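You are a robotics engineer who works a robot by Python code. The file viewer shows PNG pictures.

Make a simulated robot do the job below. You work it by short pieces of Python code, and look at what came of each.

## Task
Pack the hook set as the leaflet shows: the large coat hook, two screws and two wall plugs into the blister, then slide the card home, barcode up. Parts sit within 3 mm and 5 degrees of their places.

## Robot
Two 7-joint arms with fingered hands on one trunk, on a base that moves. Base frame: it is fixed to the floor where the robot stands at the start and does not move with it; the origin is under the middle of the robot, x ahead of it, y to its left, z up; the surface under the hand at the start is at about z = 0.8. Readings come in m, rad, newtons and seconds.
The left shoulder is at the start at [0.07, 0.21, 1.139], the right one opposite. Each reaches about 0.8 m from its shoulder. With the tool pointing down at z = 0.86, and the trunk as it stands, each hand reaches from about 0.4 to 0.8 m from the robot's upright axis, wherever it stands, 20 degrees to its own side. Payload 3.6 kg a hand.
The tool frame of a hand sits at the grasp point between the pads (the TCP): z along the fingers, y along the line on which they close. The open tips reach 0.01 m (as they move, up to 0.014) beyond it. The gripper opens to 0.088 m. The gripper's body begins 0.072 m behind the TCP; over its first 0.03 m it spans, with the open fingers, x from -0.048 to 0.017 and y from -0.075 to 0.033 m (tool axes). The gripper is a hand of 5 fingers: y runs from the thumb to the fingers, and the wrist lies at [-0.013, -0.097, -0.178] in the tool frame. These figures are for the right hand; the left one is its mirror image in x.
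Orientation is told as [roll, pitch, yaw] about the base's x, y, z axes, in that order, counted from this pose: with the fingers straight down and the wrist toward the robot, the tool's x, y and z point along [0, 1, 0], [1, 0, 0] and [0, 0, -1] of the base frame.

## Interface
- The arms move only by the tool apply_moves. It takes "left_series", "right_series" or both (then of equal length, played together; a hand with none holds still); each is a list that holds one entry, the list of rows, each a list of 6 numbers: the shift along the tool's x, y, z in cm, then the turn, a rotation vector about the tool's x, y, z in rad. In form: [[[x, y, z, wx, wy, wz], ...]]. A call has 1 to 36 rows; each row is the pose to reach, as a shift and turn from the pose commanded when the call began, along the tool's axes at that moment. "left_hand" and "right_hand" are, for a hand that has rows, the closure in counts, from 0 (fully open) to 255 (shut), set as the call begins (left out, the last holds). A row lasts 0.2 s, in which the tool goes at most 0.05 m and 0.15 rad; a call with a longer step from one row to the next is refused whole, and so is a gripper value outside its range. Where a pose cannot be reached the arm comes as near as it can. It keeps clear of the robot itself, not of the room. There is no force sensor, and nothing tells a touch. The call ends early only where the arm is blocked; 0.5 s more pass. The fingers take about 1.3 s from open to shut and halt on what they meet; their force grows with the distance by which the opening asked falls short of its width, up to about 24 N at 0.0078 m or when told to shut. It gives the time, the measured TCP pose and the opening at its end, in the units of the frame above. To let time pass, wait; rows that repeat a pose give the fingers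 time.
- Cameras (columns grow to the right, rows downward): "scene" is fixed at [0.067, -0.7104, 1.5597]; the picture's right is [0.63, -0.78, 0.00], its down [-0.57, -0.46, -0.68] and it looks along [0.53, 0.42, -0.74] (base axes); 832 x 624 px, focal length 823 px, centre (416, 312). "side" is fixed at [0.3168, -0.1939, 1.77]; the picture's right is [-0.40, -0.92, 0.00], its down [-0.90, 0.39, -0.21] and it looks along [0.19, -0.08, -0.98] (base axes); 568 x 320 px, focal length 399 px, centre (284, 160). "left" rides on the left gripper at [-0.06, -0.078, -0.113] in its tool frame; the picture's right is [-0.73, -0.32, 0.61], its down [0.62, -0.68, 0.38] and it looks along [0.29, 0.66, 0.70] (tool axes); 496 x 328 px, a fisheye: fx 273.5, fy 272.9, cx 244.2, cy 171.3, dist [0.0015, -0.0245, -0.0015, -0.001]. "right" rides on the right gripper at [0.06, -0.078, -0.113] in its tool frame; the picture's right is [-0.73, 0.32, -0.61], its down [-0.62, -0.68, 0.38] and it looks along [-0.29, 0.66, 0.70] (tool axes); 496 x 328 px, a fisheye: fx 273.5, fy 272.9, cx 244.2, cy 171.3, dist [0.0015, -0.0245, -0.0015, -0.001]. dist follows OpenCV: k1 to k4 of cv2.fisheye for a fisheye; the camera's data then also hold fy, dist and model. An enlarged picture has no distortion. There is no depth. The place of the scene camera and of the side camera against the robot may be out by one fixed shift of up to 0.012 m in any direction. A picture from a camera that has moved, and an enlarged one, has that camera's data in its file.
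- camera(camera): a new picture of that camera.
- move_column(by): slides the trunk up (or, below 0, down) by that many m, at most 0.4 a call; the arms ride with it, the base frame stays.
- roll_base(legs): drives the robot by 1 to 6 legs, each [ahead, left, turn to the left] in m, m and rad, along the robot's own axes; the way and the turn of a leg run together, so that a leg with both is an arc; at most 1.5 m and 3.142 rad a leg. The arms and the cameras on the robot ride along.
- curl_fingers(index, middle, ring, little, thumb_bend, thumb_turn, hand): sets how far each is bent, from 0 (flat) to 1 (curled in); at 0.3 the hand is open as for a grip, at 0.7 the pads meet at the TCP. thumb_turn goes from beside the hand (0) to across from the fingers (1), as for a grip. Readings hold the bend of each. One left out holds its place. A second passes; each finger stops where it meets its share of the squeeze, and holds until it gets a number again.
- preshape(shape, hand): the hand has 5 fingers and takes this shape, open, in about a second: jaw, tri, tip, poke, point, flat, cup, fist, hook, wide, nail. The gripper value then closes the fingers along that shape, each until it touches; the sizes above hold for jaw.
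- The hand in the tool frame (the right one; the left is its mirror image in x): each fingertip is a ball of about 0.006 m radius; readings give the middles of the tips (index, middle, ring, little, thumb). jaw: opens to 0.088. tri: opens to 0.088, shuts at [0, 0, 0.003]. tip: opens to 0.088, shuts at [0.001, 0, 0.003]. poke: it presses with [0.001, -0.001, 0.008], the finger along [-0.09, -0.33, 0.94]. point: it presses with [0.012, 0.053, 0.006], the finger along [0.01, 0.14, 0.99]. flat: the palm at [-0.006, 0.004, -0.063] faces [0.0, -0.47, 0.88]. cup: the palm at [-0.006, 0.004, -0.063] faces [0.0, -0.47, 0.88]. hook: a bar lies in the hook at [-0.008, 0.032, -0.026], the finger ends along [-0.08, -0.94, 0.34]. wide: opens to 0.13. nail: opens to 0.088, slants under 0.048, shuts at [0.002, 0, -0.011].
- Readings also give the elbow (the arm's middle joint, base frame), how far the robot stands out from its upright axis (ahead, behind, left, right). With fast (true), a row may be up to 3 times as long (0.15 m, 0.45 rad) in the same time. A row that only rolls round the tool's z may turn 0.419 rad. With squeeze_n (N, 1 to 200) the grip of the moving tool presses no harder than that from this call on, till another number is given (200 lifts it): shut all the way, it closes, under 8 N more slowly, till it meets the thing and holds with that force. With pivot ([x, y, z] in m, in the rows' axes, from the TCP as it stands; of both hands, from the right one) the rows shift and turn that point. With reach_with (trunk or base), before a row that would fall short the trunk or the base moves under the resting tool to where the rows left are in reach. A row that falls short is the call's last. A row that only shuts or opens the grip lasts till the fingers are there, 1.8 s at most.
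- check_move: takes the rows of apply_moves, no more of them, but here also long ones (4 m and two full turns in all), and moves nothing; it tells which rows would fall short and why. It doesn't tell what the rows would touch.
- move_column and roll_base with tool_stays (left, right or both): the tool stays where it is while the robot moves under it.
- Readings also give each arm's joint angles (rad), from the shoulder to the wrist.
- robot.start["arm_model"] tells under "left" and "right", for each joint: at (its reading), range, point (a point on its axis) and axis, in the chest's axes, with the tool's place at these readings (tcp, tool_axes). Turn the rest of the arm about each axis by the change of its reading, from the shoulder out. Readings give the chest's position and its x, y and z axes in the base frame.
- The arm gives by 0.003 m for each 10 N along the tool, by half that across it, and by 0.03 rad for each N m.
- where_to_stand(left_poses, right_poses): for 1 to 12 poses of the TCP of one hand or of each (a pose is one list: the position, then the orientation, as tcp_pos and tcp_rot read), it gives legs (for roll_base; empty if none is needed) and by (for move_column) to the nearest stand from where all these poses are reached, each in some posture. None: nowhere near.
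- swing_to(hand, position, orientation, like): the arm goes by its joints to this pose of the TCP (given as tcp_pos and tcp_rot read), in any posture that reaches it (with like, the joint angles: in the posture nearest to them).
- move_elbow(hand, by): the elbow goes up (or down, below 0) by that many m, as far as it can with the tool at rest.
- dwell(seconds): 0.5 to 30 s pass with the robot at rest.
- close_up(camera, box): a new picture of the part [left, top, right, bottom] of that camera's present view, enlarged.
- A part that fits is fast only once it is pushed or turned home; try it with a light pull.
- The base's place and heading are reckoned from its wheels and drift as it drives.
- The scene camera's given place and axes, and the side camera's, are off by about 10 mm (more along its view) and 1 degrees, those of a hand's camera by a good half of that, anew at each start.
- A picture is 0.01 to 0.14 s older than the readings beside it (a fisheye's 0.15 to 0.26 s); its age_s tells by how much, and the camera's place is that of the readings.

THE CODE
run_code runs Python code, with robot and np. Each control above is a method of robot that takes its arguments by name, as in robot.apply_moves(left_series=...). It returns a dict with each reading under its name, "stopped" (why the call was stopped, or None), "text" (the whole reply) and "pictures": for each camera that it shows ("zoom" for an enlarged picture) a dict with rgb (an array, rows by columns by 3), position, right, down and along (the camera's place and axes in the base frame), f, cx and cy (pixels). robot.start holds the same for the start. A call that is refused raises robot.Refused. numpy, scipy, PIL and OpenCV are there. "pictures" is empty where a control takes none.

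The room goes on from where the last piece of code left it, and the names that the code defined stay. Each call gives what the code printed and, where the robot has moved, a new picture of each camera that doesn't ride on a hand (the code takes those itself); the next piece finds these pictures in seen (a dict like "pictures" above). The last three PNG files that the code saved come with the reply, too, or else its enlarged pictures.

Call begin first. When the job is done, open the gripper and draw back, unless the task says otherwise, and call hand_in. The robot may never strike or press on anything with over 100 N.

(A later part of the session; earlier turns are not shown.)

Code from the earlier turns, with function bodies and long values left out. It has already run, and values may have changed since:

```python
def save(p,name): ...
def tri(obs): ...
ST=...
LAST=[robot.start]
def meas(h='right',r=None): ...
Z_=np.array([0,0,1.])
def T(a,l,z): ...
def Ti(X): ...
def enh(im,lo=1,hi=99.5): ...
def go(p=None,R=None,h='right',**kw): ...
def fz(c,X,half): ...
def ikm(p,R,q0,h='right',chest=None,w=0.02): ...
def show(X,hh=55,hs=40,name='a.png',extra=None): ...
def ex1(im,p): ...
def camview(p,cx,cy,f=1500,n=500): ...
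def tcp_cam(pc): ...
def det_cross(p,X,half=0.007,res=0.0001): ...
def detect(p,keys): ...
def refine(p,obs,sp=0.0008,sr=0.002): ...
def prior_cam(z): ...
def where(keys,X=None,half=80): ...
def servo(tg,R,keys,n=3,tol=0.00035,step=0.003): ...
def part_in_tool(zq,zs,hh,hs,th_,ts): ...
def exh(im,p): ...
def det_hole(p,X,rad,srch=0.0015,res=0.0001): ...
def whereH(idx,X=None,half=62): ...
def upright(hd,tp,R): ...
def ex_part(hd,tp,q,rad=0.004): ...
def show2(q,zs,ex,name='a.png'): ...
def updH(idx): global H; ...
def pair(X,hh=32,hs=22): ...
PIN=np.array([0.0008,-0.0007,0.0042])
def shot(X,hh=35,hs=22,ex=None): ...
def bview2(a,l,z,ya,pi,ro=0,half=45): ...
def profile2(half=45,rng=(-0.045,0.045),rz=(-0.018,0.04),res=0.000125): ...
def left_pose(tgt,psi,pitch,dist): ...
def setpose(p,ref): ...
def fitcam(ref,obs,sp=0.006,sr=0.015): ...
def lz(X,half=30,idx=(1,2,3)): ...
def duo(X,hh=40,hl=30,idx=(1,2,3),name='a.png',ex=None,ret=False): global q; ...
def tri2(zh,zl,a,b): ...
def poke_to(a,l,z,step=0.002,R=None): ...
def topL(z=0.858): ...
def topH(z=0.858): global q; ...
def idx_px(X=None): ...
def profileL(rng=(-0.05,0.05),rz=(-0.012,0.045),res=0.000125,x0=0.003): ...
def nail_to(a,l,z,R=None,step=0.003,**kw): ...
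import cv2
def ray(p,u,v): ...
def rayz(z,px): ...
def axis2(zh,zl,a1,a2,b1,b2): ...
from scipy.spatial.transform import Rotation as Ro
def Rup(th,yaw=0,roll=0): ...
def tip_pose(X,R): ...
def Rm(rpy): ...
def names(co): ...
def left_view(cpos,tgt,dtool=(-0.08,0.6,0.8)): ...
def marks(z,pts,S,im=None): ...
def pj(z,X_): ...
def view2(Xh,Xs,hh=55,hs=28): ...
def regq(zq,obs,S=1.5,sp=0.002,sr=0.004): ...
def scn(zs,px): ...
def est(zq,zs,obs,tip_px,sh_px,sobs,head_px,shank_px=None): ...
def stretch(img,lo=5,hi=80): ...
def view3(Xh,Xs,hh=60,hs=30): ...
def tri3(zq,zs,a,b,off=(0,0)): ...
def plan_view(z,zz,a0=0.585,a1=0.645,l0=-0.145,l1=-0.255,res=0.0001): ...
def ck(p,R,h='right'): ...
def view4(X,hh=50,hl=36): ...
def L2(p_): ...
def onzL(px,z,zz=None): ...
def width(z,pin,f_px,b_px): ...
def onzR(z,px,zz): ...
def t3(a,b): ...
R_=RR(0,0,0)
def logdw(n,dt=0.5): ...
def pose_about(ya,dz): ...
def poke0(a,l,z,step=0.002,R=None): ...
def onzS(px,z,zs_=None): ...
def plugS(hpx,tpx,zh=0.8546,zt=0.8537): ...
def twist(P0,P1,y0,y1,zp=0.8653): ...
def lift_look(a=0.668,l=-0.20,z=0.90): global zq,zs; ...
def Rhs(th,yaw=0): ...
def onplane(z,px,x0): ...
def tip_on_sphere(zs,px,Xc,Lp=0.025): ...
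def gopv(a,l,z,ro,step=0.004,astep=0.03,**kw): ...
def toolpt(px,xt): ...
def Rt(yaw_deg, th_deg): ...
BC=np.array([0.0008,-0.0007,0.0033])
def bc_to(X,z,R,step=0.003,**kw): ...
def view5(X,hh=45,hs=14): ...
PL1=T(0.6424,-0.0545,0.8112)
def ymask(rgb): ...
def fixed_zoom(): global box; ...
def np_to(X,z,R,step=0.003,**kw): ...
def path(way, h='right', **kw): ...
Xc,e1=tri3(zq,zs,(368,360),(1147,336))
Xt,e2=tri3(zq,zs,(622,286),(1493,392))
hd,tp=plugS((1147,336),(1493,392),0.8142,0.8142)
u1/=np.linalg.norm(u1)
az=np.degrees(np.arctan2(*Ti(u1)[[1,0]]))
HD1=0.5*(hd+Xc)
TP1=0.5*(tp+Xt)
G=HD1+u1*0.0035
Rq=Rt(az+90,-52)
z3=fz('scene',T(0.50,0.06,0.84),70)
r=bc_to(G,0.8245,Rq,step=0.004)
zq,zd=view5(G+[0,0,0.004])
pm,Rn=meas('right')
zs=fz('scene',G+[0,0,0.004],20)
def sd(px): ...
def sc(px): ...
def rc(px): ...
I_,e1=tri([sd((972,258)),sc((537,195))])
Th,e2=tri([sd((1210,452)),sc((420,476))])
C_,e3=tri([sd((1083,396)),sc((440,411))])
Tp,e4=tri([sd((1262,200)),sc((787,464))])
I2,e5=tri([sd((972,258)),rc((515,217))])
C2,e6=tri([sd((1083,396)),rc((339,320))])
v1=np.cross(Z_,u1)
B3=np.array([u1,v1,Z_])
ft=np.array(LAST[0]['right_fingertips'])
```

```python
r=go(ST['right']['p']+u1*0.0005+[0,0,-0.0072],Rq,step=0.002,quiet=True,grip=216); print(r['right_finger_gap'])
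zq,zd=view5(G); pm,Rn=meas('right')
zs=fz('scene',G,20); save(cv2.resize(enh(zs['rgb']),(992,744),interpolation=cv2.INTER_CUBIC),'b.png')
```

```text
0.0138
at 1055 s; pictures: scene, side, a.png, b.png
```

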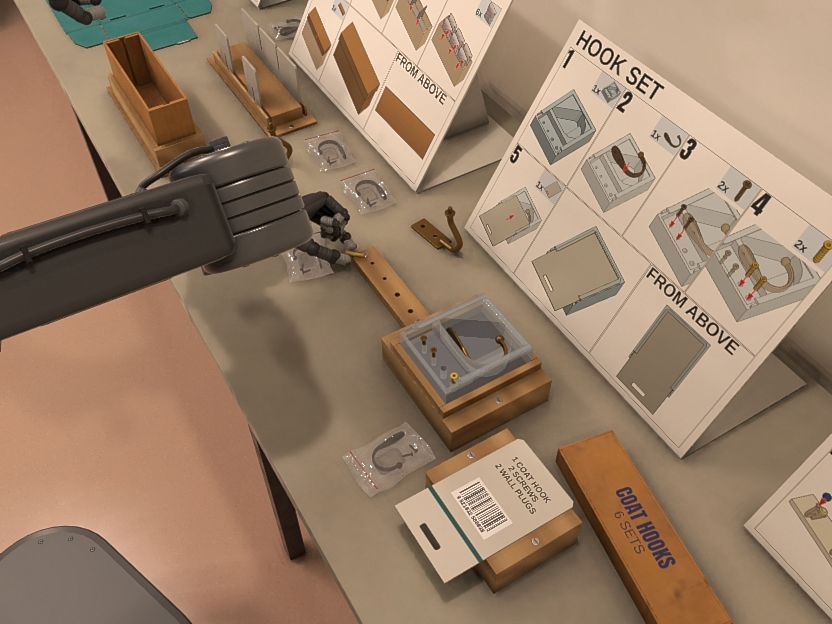

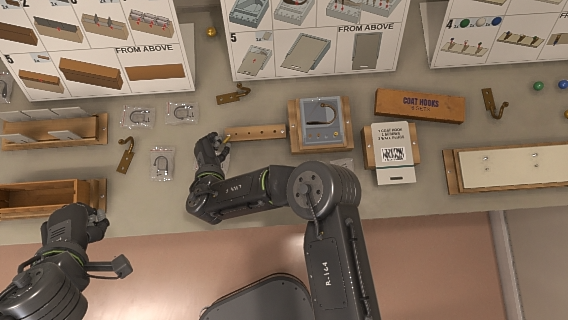

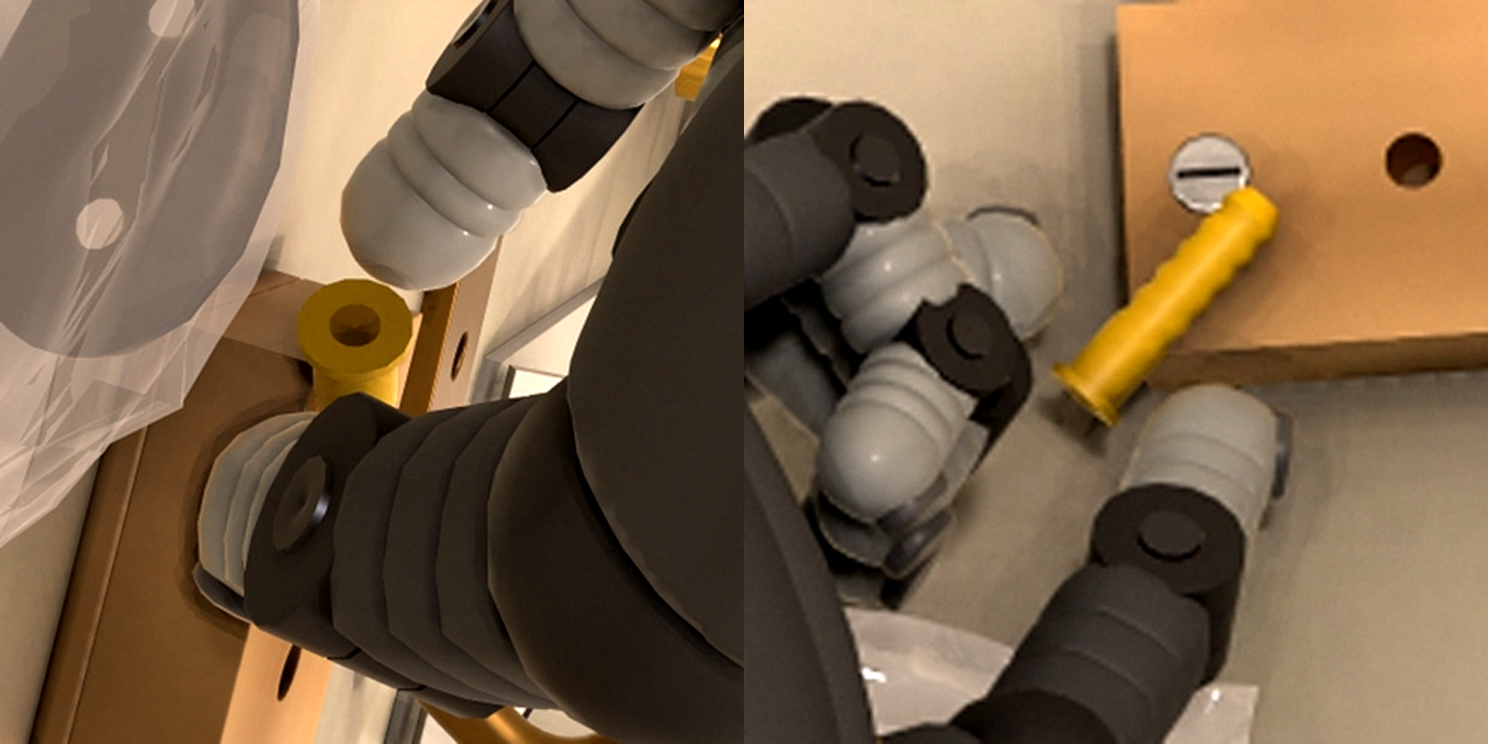

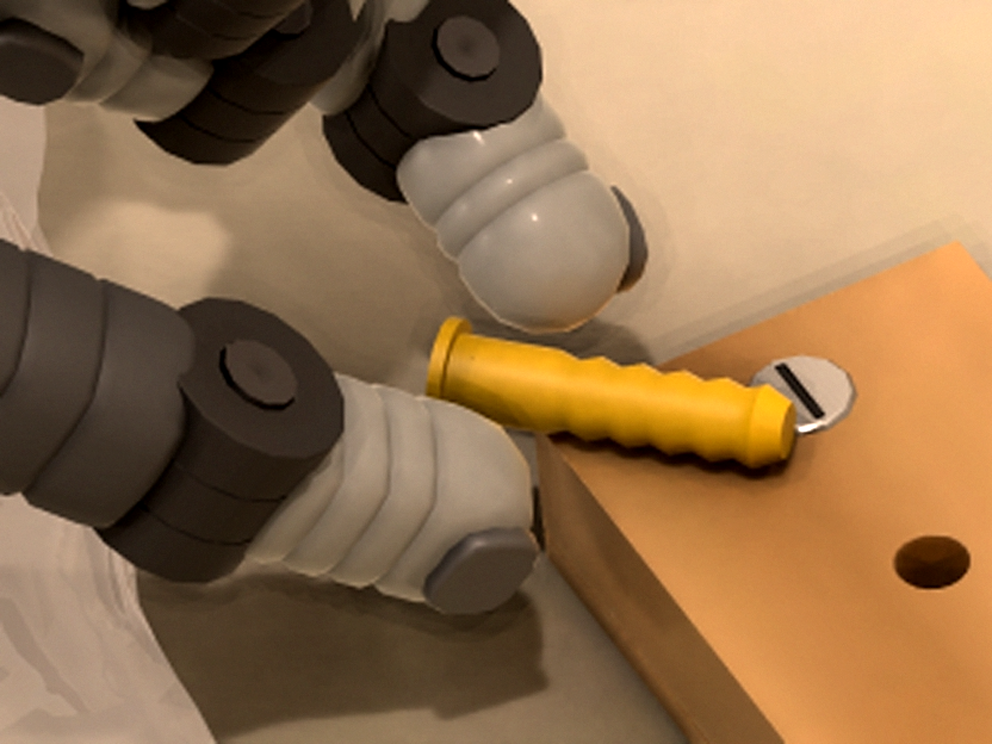

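```python
I_,e1=tri([sd((998,277)),sc((544,247))]); Th,e2=tri([sd((1210,450)),sc((447,487))]); C_,e3=tri([sd((1083,396)),sc((440,362))])
I2,e5=tri([sd((998,277)),rc((422,208))]); C2,e6=tri([sd((1083,396)),rc((355,325))])
a_i,a_t,a_2=B3@(I_-C_)*1e3,B3@(Th-C_)*1e3,B3@(I2-C2)*1e3
print('axial,lat,up: index',a_i,'thumb',a_t,'index2',a_2,e1,e2,e3,e5,e6)
up=(a_i[2]+a_2[2])/4+a_t[2]/2
if abs(up-0.6)<1.0:
    r=go(None,None,grip=241,squeeze_n=1,hold=5,quiet=True); print(r['right_finger_gap'],r['right_fingertips'][0],r['right_fingertips'][4],r['clock'])
    zq,zd=view5(G); pm,Rn=meas('right')
    zs=fz('scene',G,20); save(cv2.resize(enh(zs['rgb']),(992,744),interpolation=cv2.INTER_CUBIC),'b.png')
```

```text
axial,lat,up: index [ 3.5342 13.9435 -1.2763] thumb [  3.8651 -12.3772   0.4818] index2 [ 3.4482 13.6805  0.0888] [0.13, 0.13] [0.22, 0.22] [0.06, 0.06] [0.3, 0.3] [0.36, 0.36]
0.0042 [0.0016, 0.009, 0.0038] [0.0, -0.0091, 0.0028] 1056.3
at 1057 s; pictures: scene, side, a.png, b.png
```

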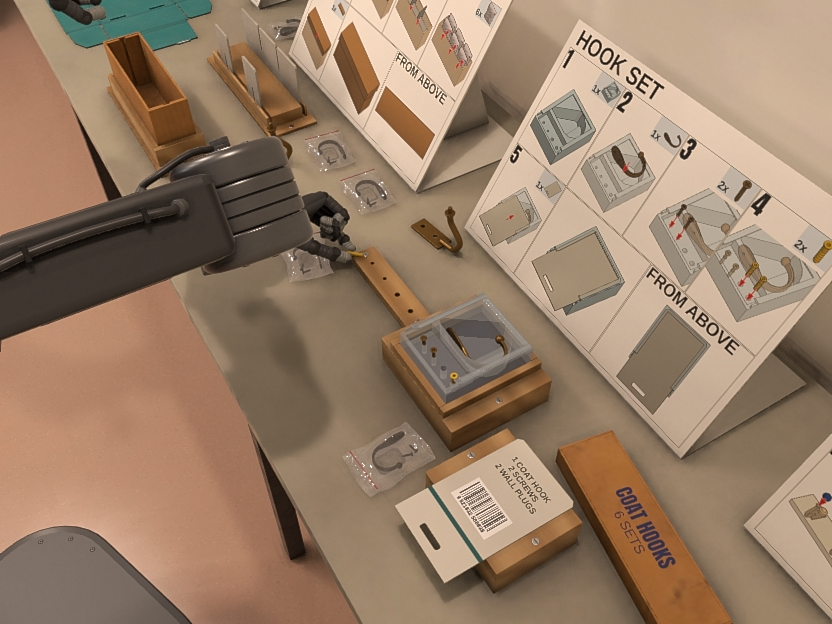

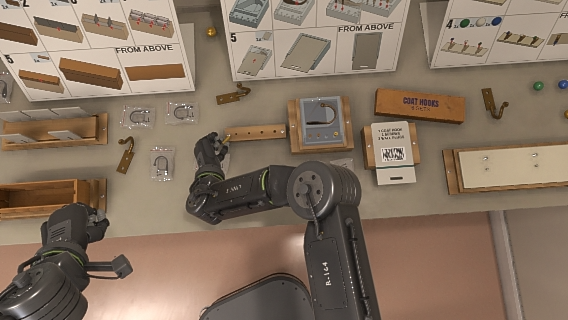

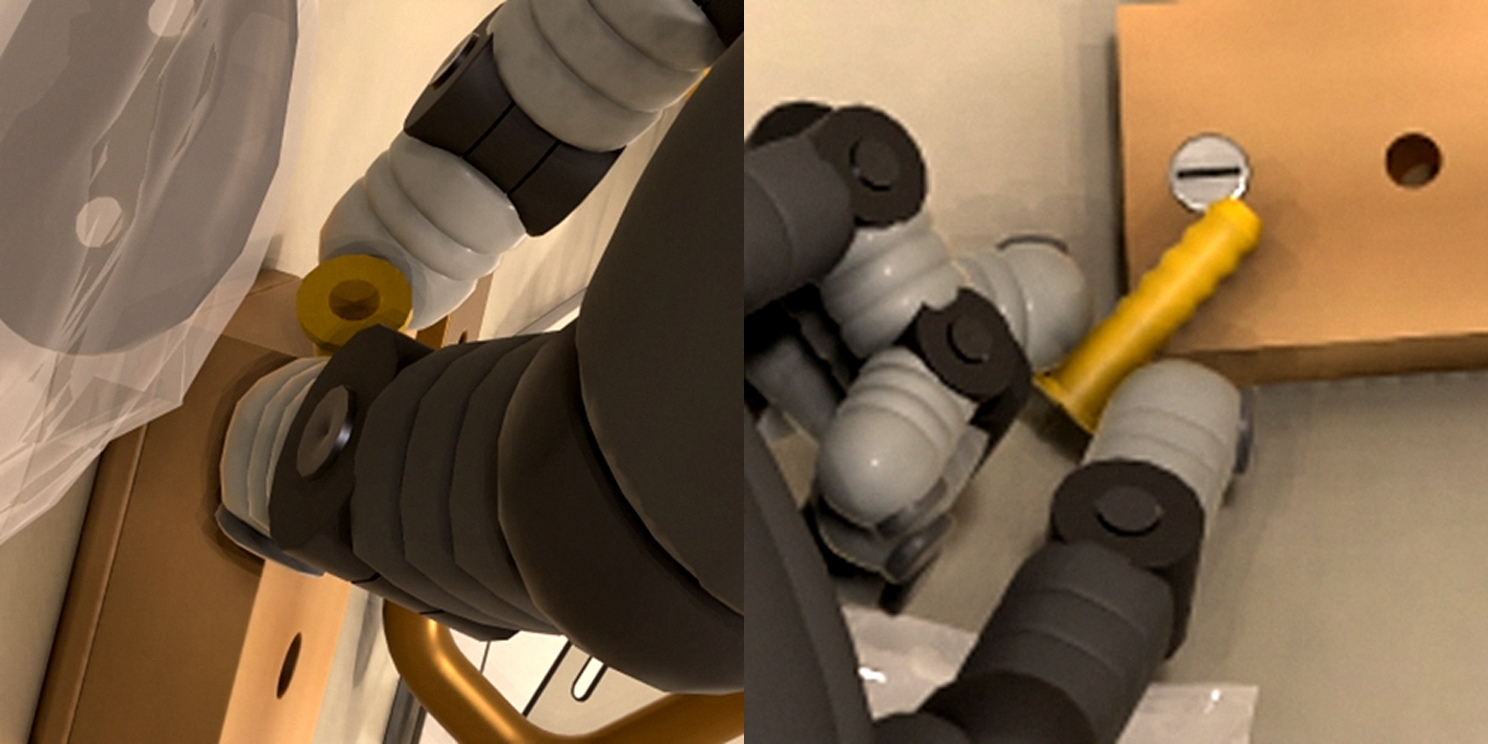

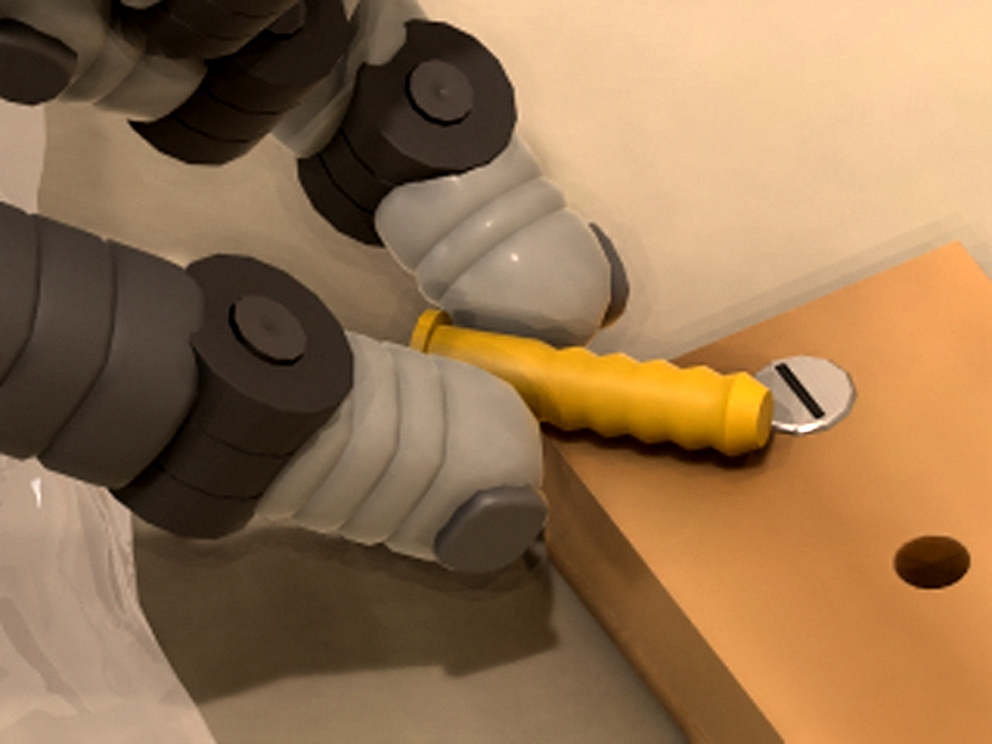

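```python
r=go(ST['right']['p']+[0,0,0.004],Rq,step=0.001,quiet=True); print(r['right_finger_gap'],r['right_fingertips'][0],r['right_fingertips'][4],r['clock'])
robot.dwell(seconds=0.5); z1=fz('scene',G,20)
logdw(1,5)
zq,zd=view5(G); pm,Rn=meas('right')
zs=fz('scene',G,20); save(np.hstack([cv2.resize(enh(z_['rgb']),(992,744),interpolation=cv2.INTER_CUBIC) for z_ in (zs,z1)]),'b.png')
for z_ in (z1,zs): m_=ymask(z_['rgb']); print(m_.sum(),np.argwhere(m_).mean(0))
```

```text
0.0042 [0.0016, 0.009, 0.0038] [0.0, -0.0091, 0.0028] 1058.4
1063.9 0.0042 [0.0016, 0.009, 0.0038] [0.0, -0.0091, 0.0028]
15216 [293.5622 521.9878]
15166 [294.0086 521.6071]
at 1064 s; pictures: scene, side, a.png, b.png
```

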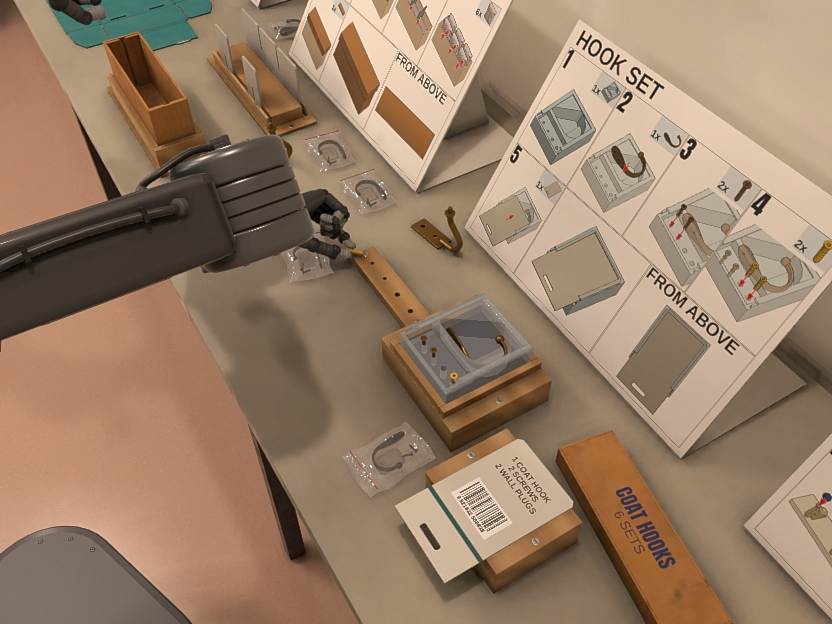

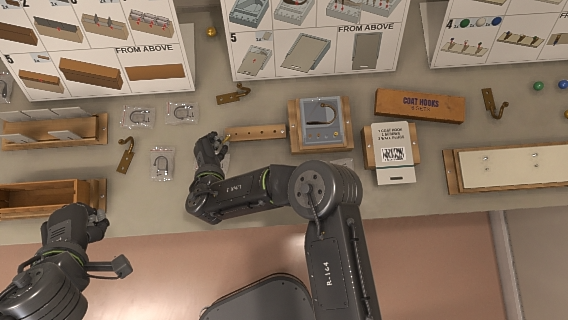

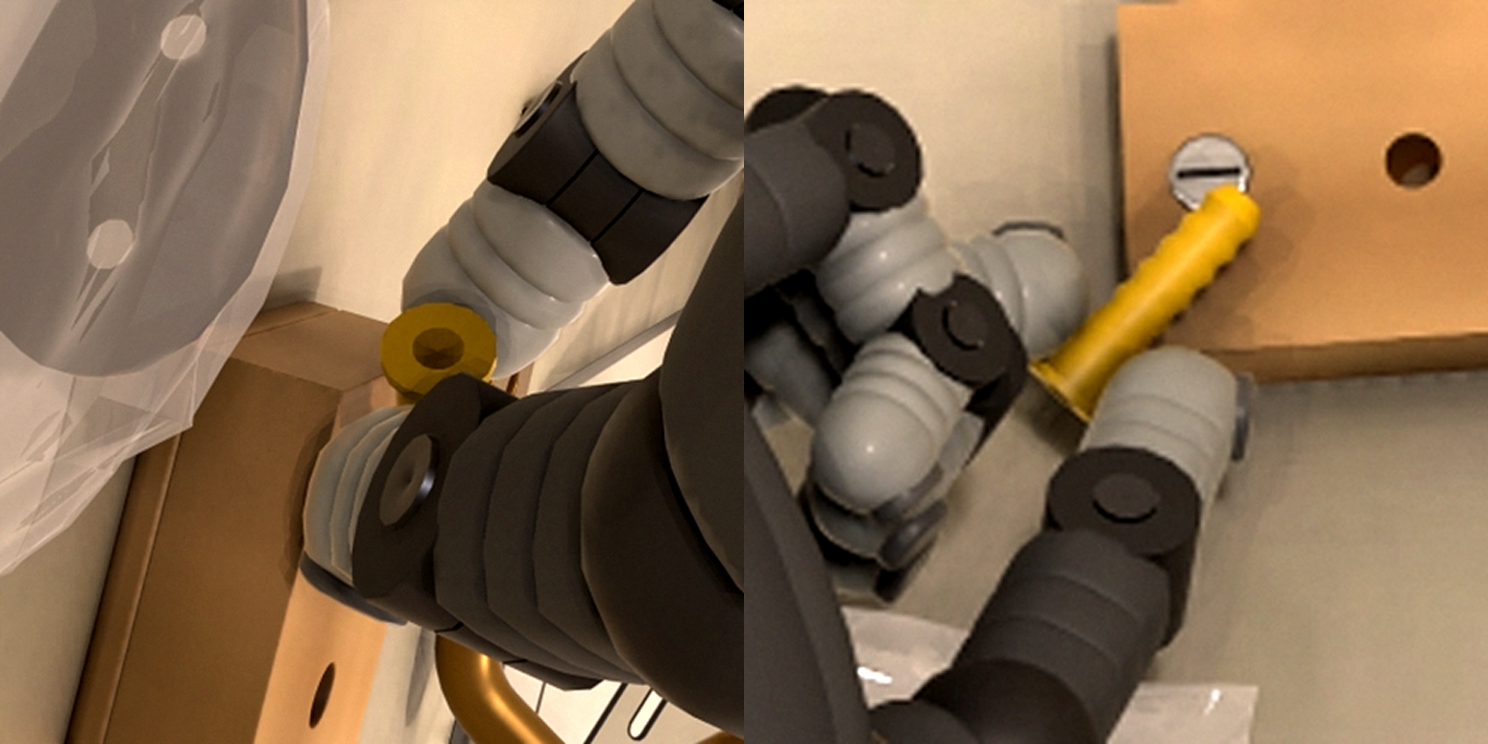

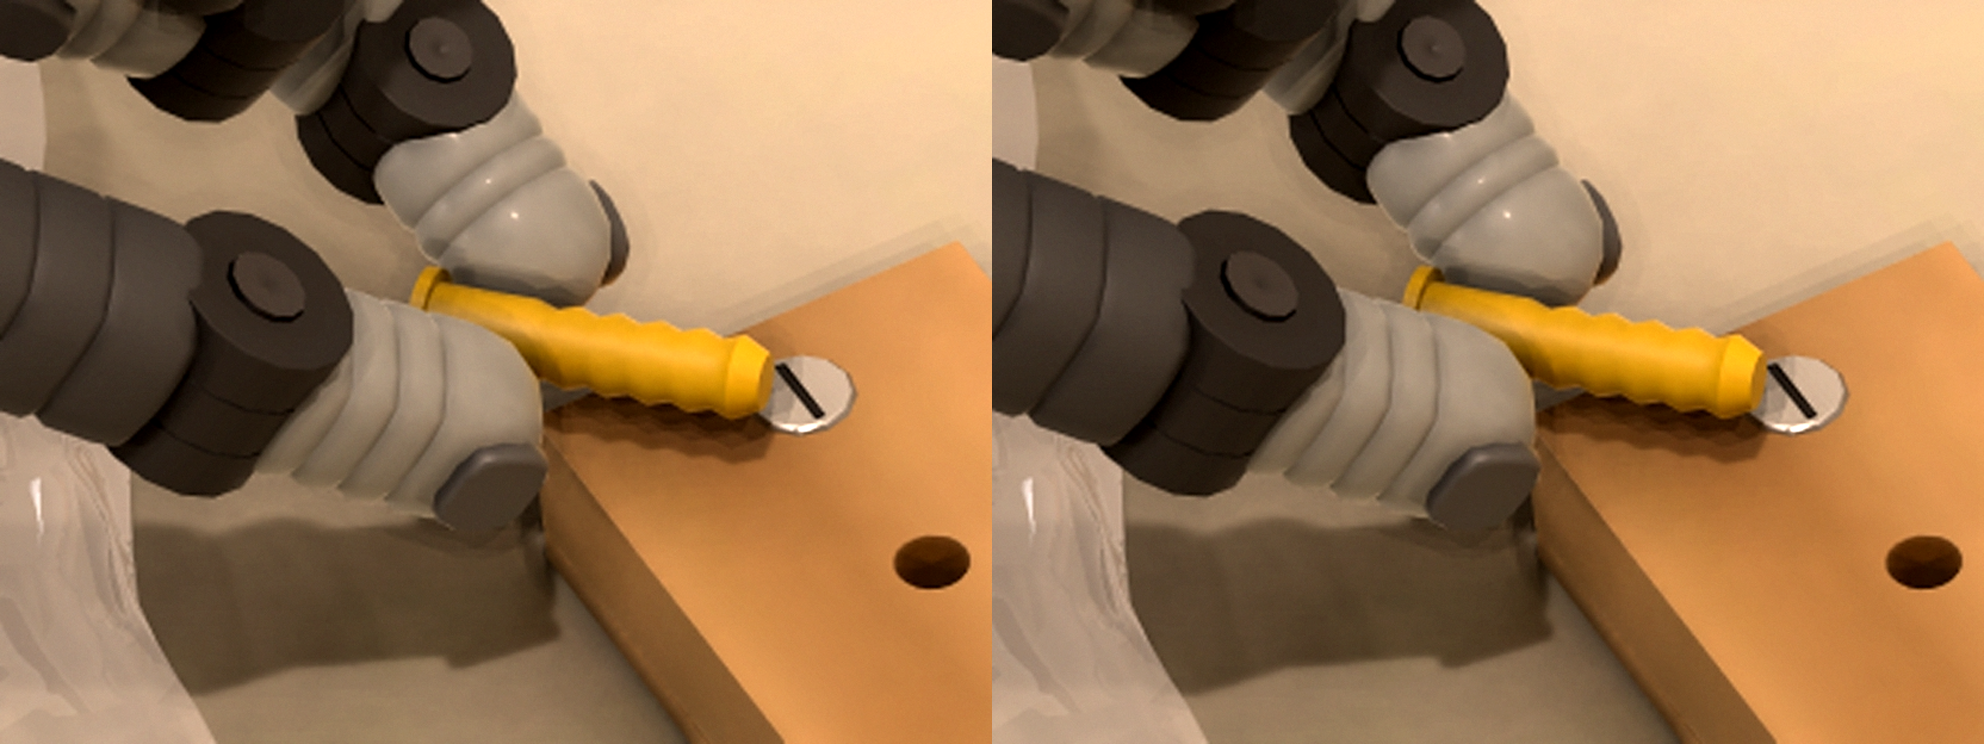

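```python
C_,e3=tri([sd((1059,396)),sc((423,322))]); Tp,e4=tri([sd((1241,196)),sc((765,377))]); C2,e6=tri([sd((1059,396)),rc((438,348))])
print(Ti(C_),e3,Ti(Tp),e4,np.linalg.norm(C_-Tp),Ti(C2),e6)
tcF=Rn.T@(C_-pm); ttF=Rn.T@(Tp-pm); dT=(ttF-tcF)/np.linalg.norm(ttF-tcF); print('fixed-cam tool',tcF*1e3,ttF*1e3,dT, 'collar by right+side',Rn.T@(C2-pm)*1e3)
def Rvert(yaw,frac=1.0):
    R0=Rt(yaw,0); d0=R0@dT; ax=np.cross(d0,-Z_); ang=np.arctan2(np.linalg.norm(ax),d0@-Z_)
    return Ro.from_rotvec(ax/np.linalg.norm(ax)*ang*frac).as_matrix()@R0
for y_ in [-45,-60,-70,-90]:
    R1=Rvert(y_); p1=PL1-R1@ttF
    q_,e_,m_,el=ikm(p1,R1,np.array([1.9,0.6,-2.3,2.0,1.2,-1.2,2.5]))
    print(y_,ck(p1+[0,0,0.02],R1)[:150],q_.round(2),round(e_,4),'wrist',Ti(p1+R1@np.array([-0.013,-0.097,-0.178])).round(3),'elbow',Ti(el).round(3))
```

```text
[0.6207 0.0427 0.8183] [0.09, 0.09] [0.6383 0.025  0.8188] [0.01, 0.01] 0.024965118446680035 [0.62   0.0416 0.8199] [0.83, 0.83]
fixed-cam tool [6.2101 1.532  0.8419] [-9.6111  1.1203 20.1493] [-0.6337 -0.0165  0.7734] collar by right+side [ 4.8021  0.271  -0.0394]
-45 ok [ 1.1   0.95 -1.61  1.85  0.21 -1.26  2.66] 0.0001 wrist [ 0.48  -0.073  0.961] elbow [ 0.386 -0.33   1.063]
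-60 ok [ 1.41  0.79 -1.99  1.8   0.43 -1.41  3.  ] 0.0309 wrist [ 0.481 -0.031  0.961] elbow [ 0.421 -0.283  1.107]
-70 ok [ 1.45  0.76 -1.99  1.74  0.59 -1.41  3.  ] 0.1563 wrist [ 0.488 -0.003  0.961] elbow [ 0.426 -0.274  1.114]
-90 right hand would fall short: row 14, 15, 16, 17, 18, 19 (row 14: the arm would meet the robot's body; short by 0.003 m and 0.07 rad; another posture o [ 1.69  0.38 -2.36  1.36  1.32 -1.41  3.  ] 0.3557 wrist [0.515 0.047 0.961] elbow [ 0.445 -0.162  1.171]
at 1064 s; pictures: scene, side
```

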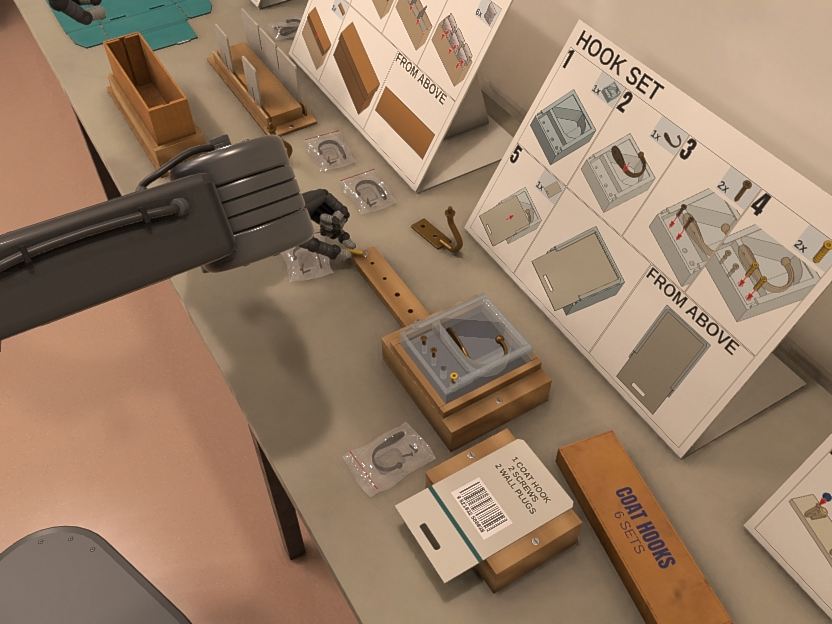

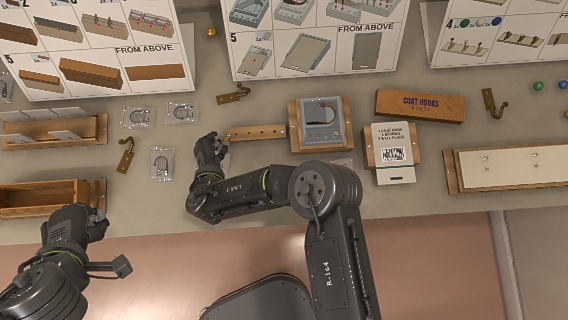

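```python
tc=np.array([0.0045,-0.0002,0.0]); ttp=tc+0.025*dT
Rv=Rvert(-50,0.86)
p0=ST['right']['p'].copy()
r=path([(p0+[0,0,0.035],Rq,0.008,0.1),(T(0.63,0.02,0.865),Rt(25,-10),0.015,0.09),(T(0.638,-0.02,0.865),Rt(-10,12),0.015,0.09)]); print(r['right_finger_gap'],r['right_joint angles'])
r=path([(PL1+[0,0,0.03]-Rv@ttp,Rv,0.012,0.09),(PL1+[0,0,0.012]-Rv@ttp,Rv,0.005,0.09)]); print(r['right_finger_gap'],r['right_joint angles'],r['clock'])
zq,zd=view5(PL1+[0,0,0.014]); pm,Rn=meas('right'); print(Ti(pm+Rn@ttp))
zs=fz('scene',PL1+[0,0,0.014],36); save(cv2.resize(enh(zs['rgb']),(992,744),interpolation=cv2.INTER_CUBIC),'b.png')
```

```text
0.0042 [1.517, 0.873, -1.859, 1.756, 0.757, -1.065, 1.791]
0.0042 [1.3, 0.881, -1.765, 1.831, 0.41, -1.381, 2.681] 1073.2
[ 0.6408 -0.0543  0.823 ]
at 1074 s; pictures: scene, side, a.png, b.png
```

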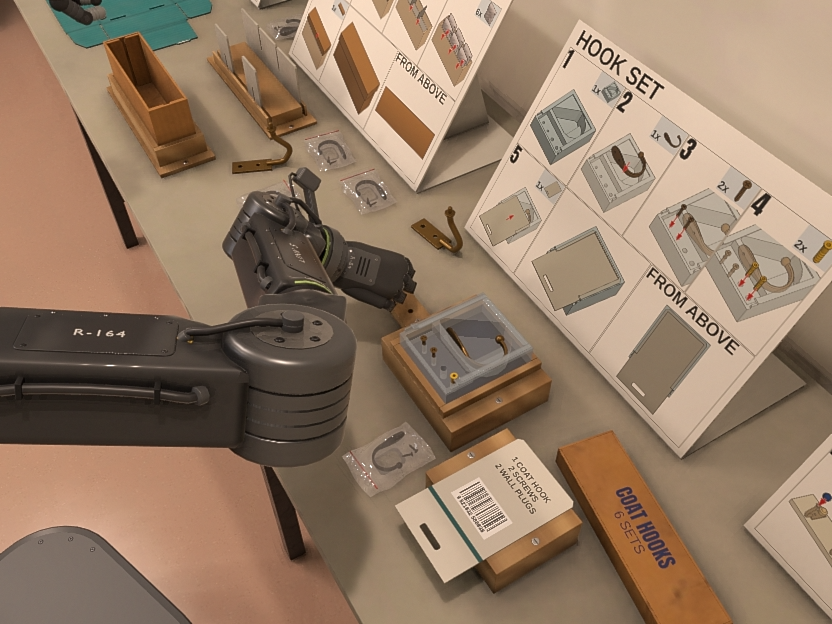

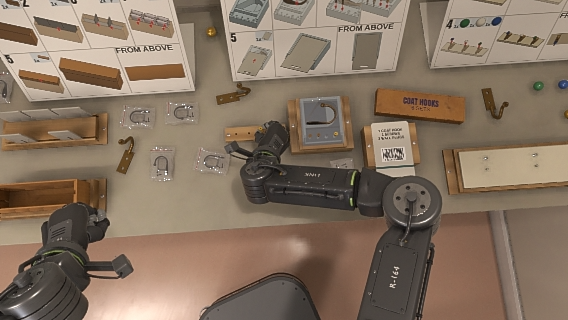

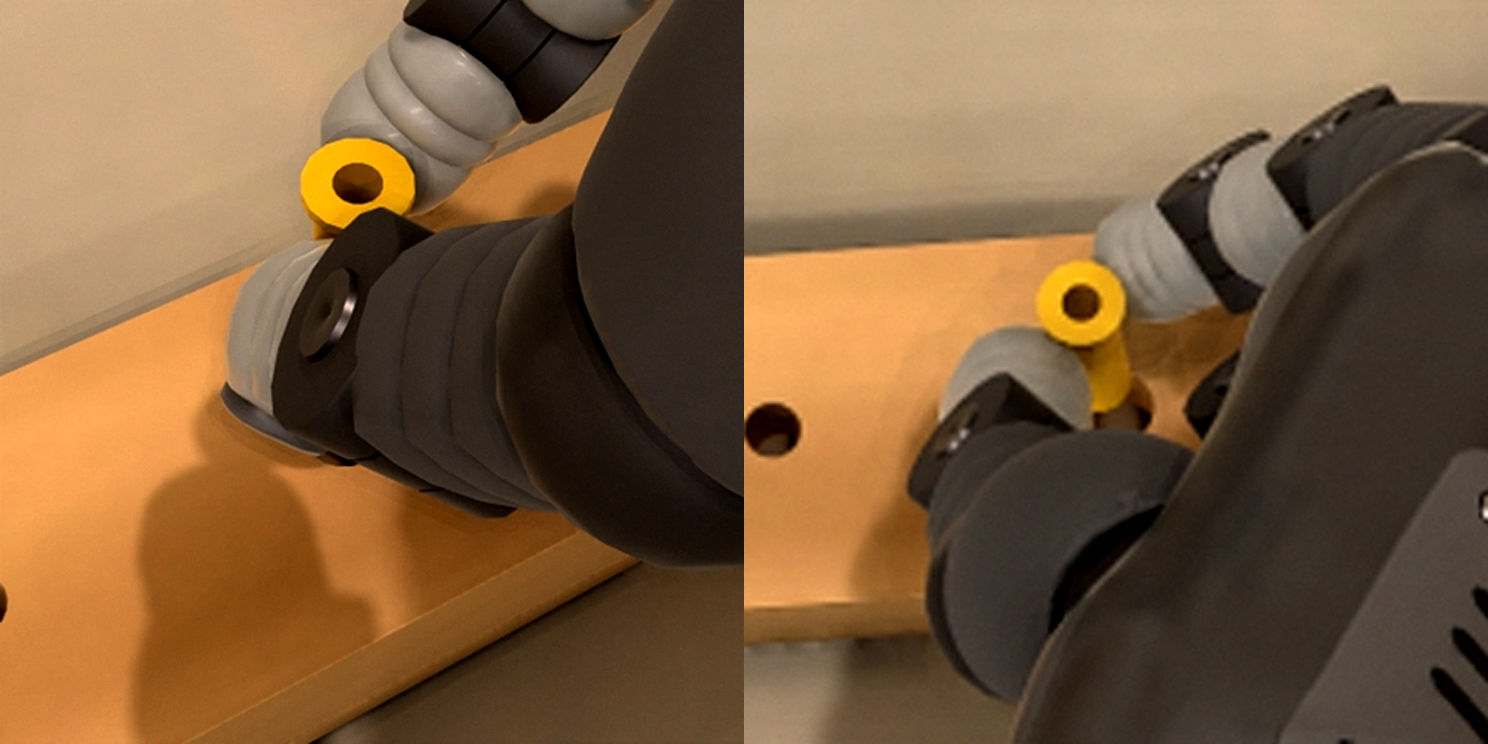

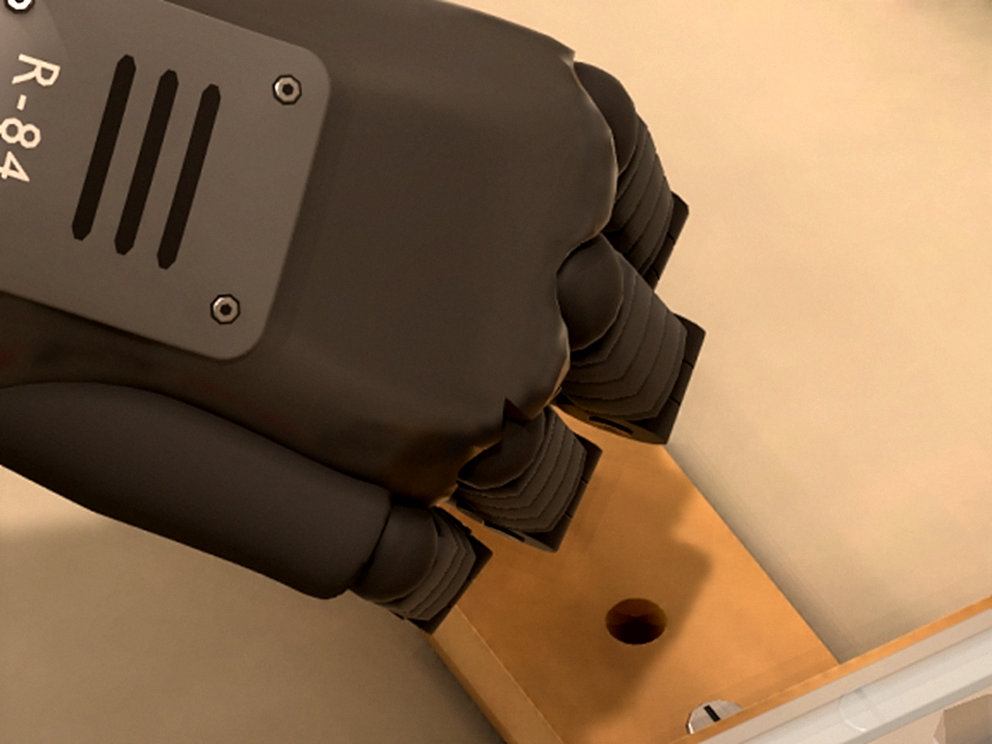

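```python
def onzD(px,z):
    o_,d_=ray(*sd(px)); return o_+d_*(z-o_[2])/d_[2]
C2,e6=tri([sd((1081,302)),rc((357,183))]); print('collar',Ti(C2),e6,'kin',Ti(pm+Rn@tc))
zt=(pm+Rn@ttp)[2]
print('collar on z',Ti(onzD((1081,302),(pm+Rn@tc)[2])),'tip ring',Ti(onzD((1099,381),zt+0.002)),'kin tip',Ti(pm+Rn@ttp))
print('hole',Ti(onzD((1114,412),0.8112)),'sc2 hole',Ti(onzD((773,429),0.8112)),'dir',Ti(Rn@dT))
save(cv2.resize(enh(zd['rgb'])[130:210,240:320],(800,800),interpolation=cv2.INTER_CUBIC),'a.png')
```

```text
collar [ 0.643  -0.0526  0.8469] [0.92, 0.92] kin [ 0.6429 -0.0528  0.8479]
collar on z [ 0.6419 -0.0531  0.8479] tip ring [ 0.6411 -0.0536  0.825 ] kin tip [ 0.6408 -0.0543  0.823 ]
hole [ 0.642  -0.0544  0.8112] sc2 hole [ 0.6427 -0.0225  0.8112] dir [-0.0814 -0.0606 -0.9948]
at 1074 s; pictures: a.png
```

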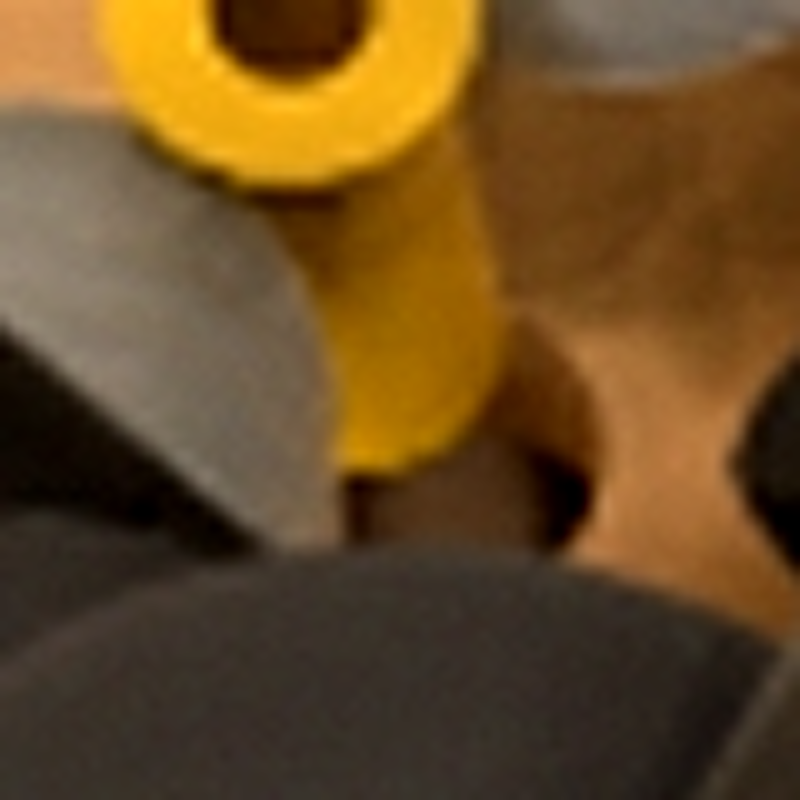

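```python
r=go(ST['right']['p']+T(0.0008,-0.0008,-0.0095),Rv,step=0.002,quiet=True)
zq,zd=view5(PL1+[0,0,0.008],45,10); pm,Rn=meas('right'); print(Ti(pm+Rn@ttp),r['right_finger_gap'])
print(pj(zd,PL1), (pj(zd,PL1)-[124,0])*744/320+[744,0])
```

```text
[ 0.6414 -0.0542  0.8134] 0.0042
[283.4937 181.4588] [1114.8229  421.8918]
at 1075 s; pictures: scene, side, a.png
```

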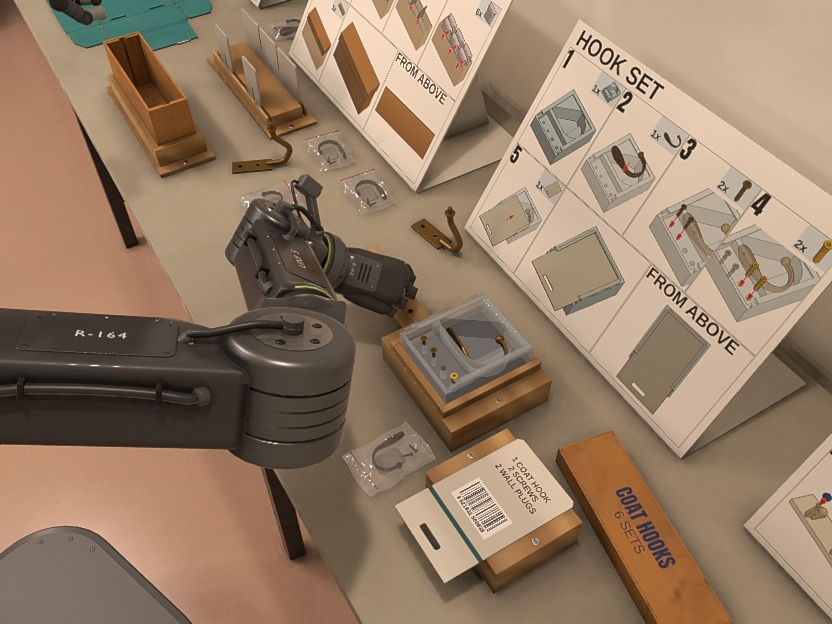

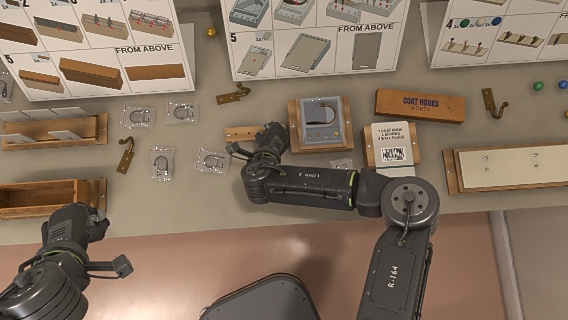

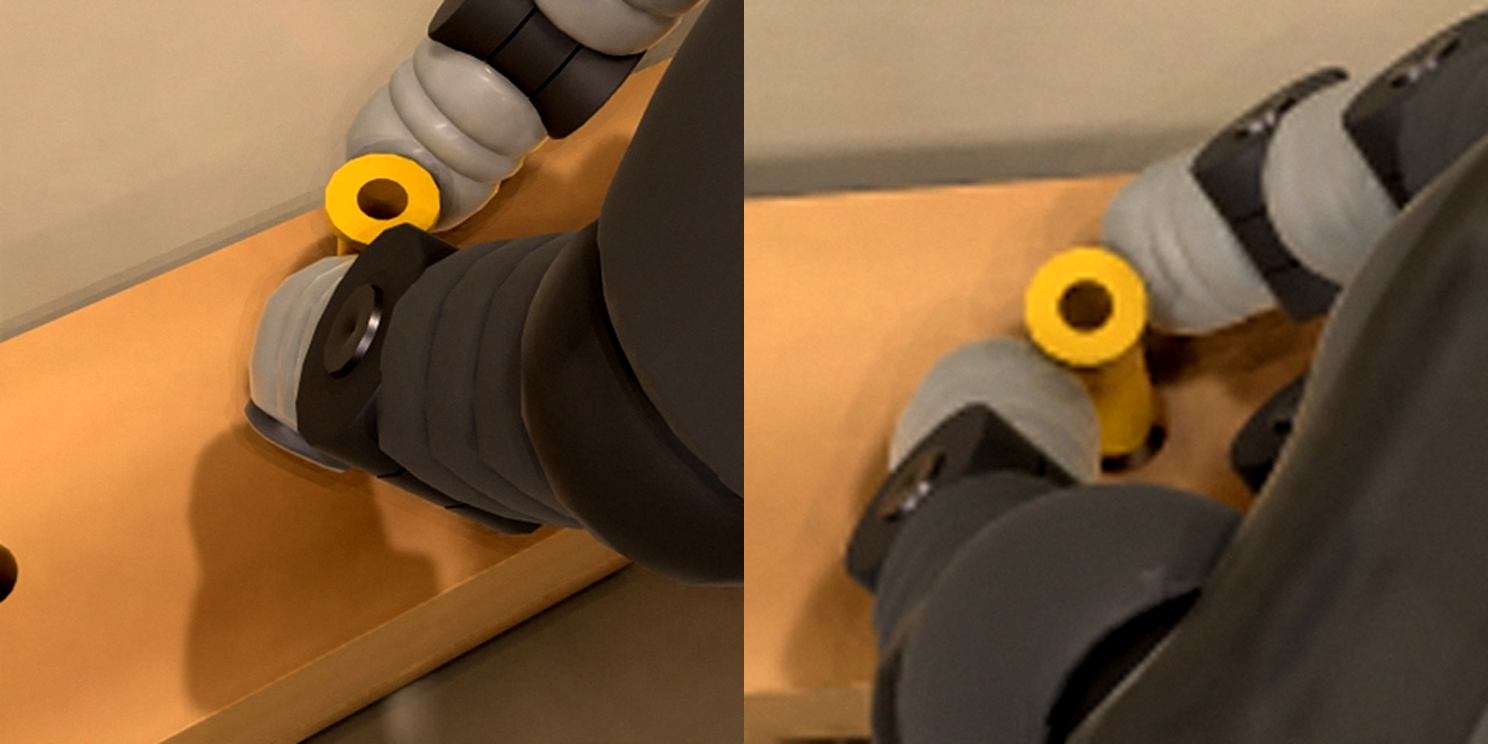

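```python
r=go(ST['right']['p']+T(0.0002,-0.0004,-0.0092),Rv,step=0.0015,quiet=True)
zq,zd=view5(PL1+[0,0,0.008],45,10); pm,Rn=meas('right'); print(Ti(pm+Rn@ttp),r['right_finger_gap'],r['right_fingertips'])
```

```text
[ 0.6417 -0.0561  0.8042] 0.0042 [[0.0016, 0.009, 0.0038], [-0.0074, -0.0028, -0.0393], [-0.0214, -0.0061, -0.0471], [-0.0308, -0.0075, -0.0515], [0.0, -0.0091, 0.0028]]
at 1078 s; pictures: scene, side, a.png
```

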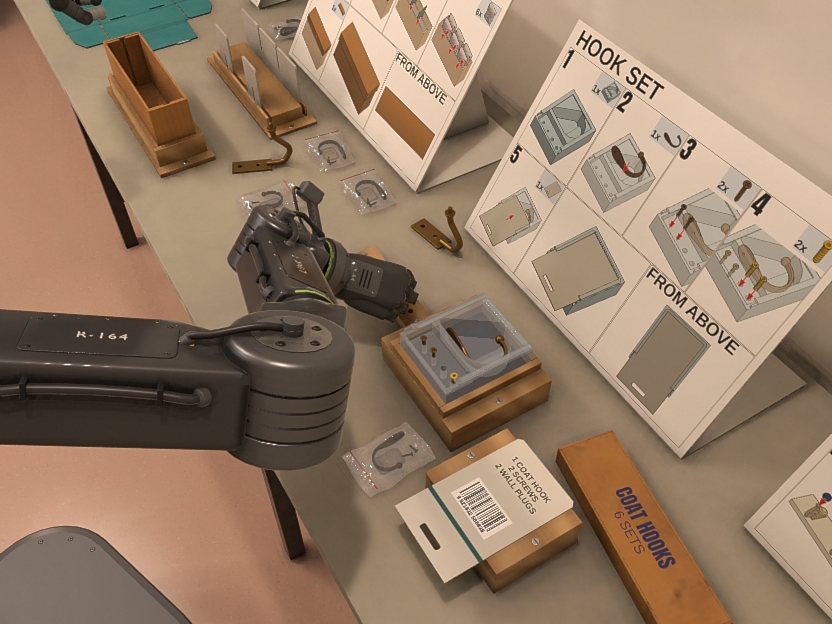

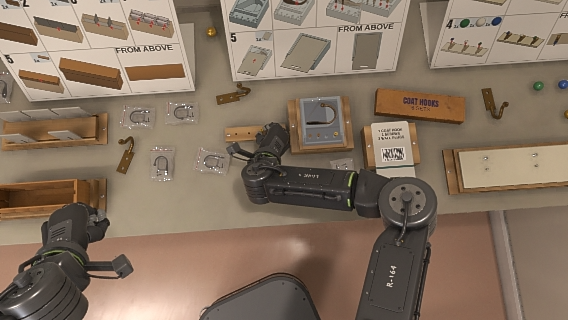

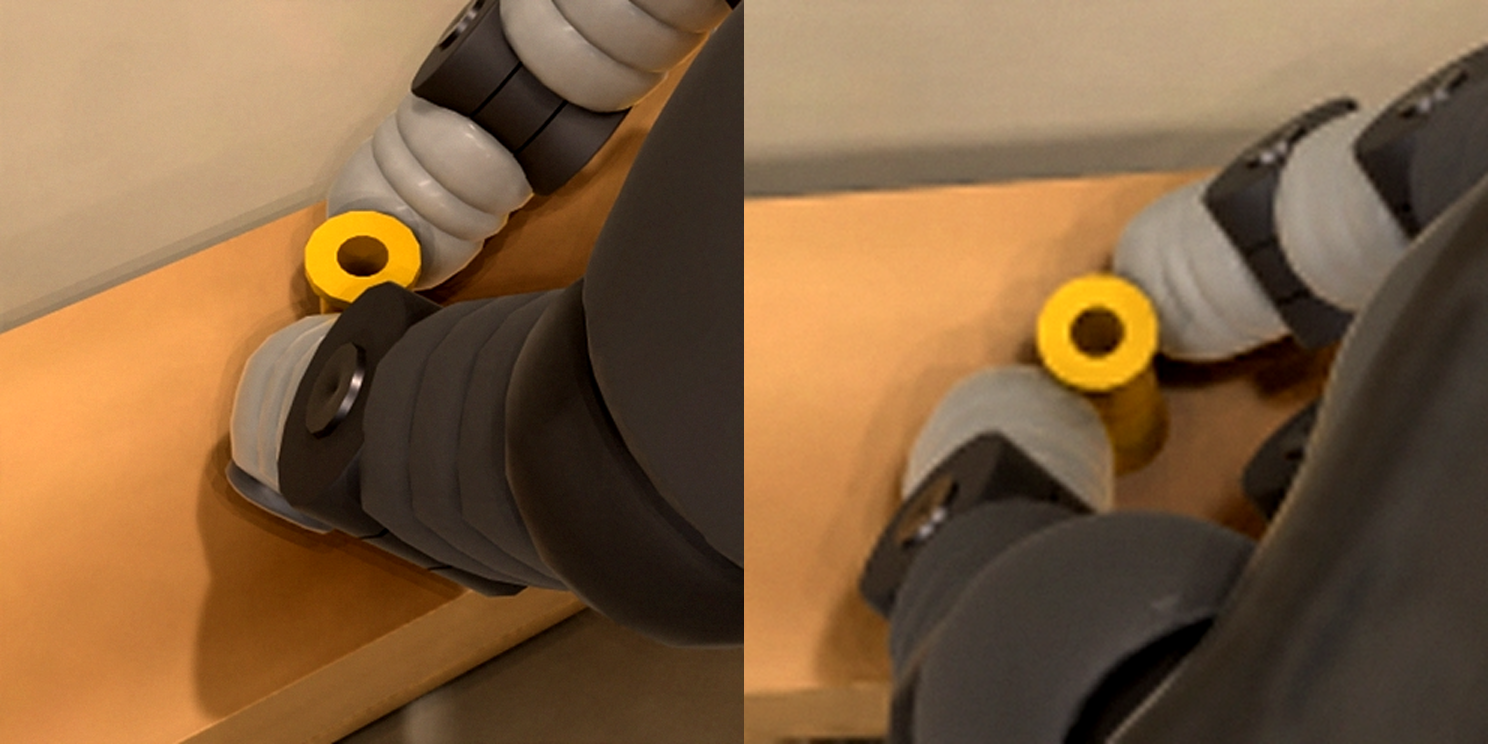

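```python
r=go(None,None,grip=208,hold=4,quiet=True); print(r['right_finger_gap'])
r=go(ST['right']['p']+[0,0,0.025],Rv,step=0.004,quiet=True)
Xp=PL1+[0,0,0.0146]
r=go(Xp+[0,0,0.035]-R_@PIN,R_,step=0.01,astep=0.1,quiet=True,grip=215)
r=go(Xp+[0,0,0.018]-R_@PIN,R_,step=0.008,quiet=True); print(r['right_finger_gap'],r['right_joint angles'])
zq,zs=view2(Xp,Xp,50,26)
```

```text
0.0145
0.0125 [1.536, 0.881, -1.93, 1.703, 0.785, -1.038, 1.513]
at 1085 s; pictures: scene, side, a.png
```

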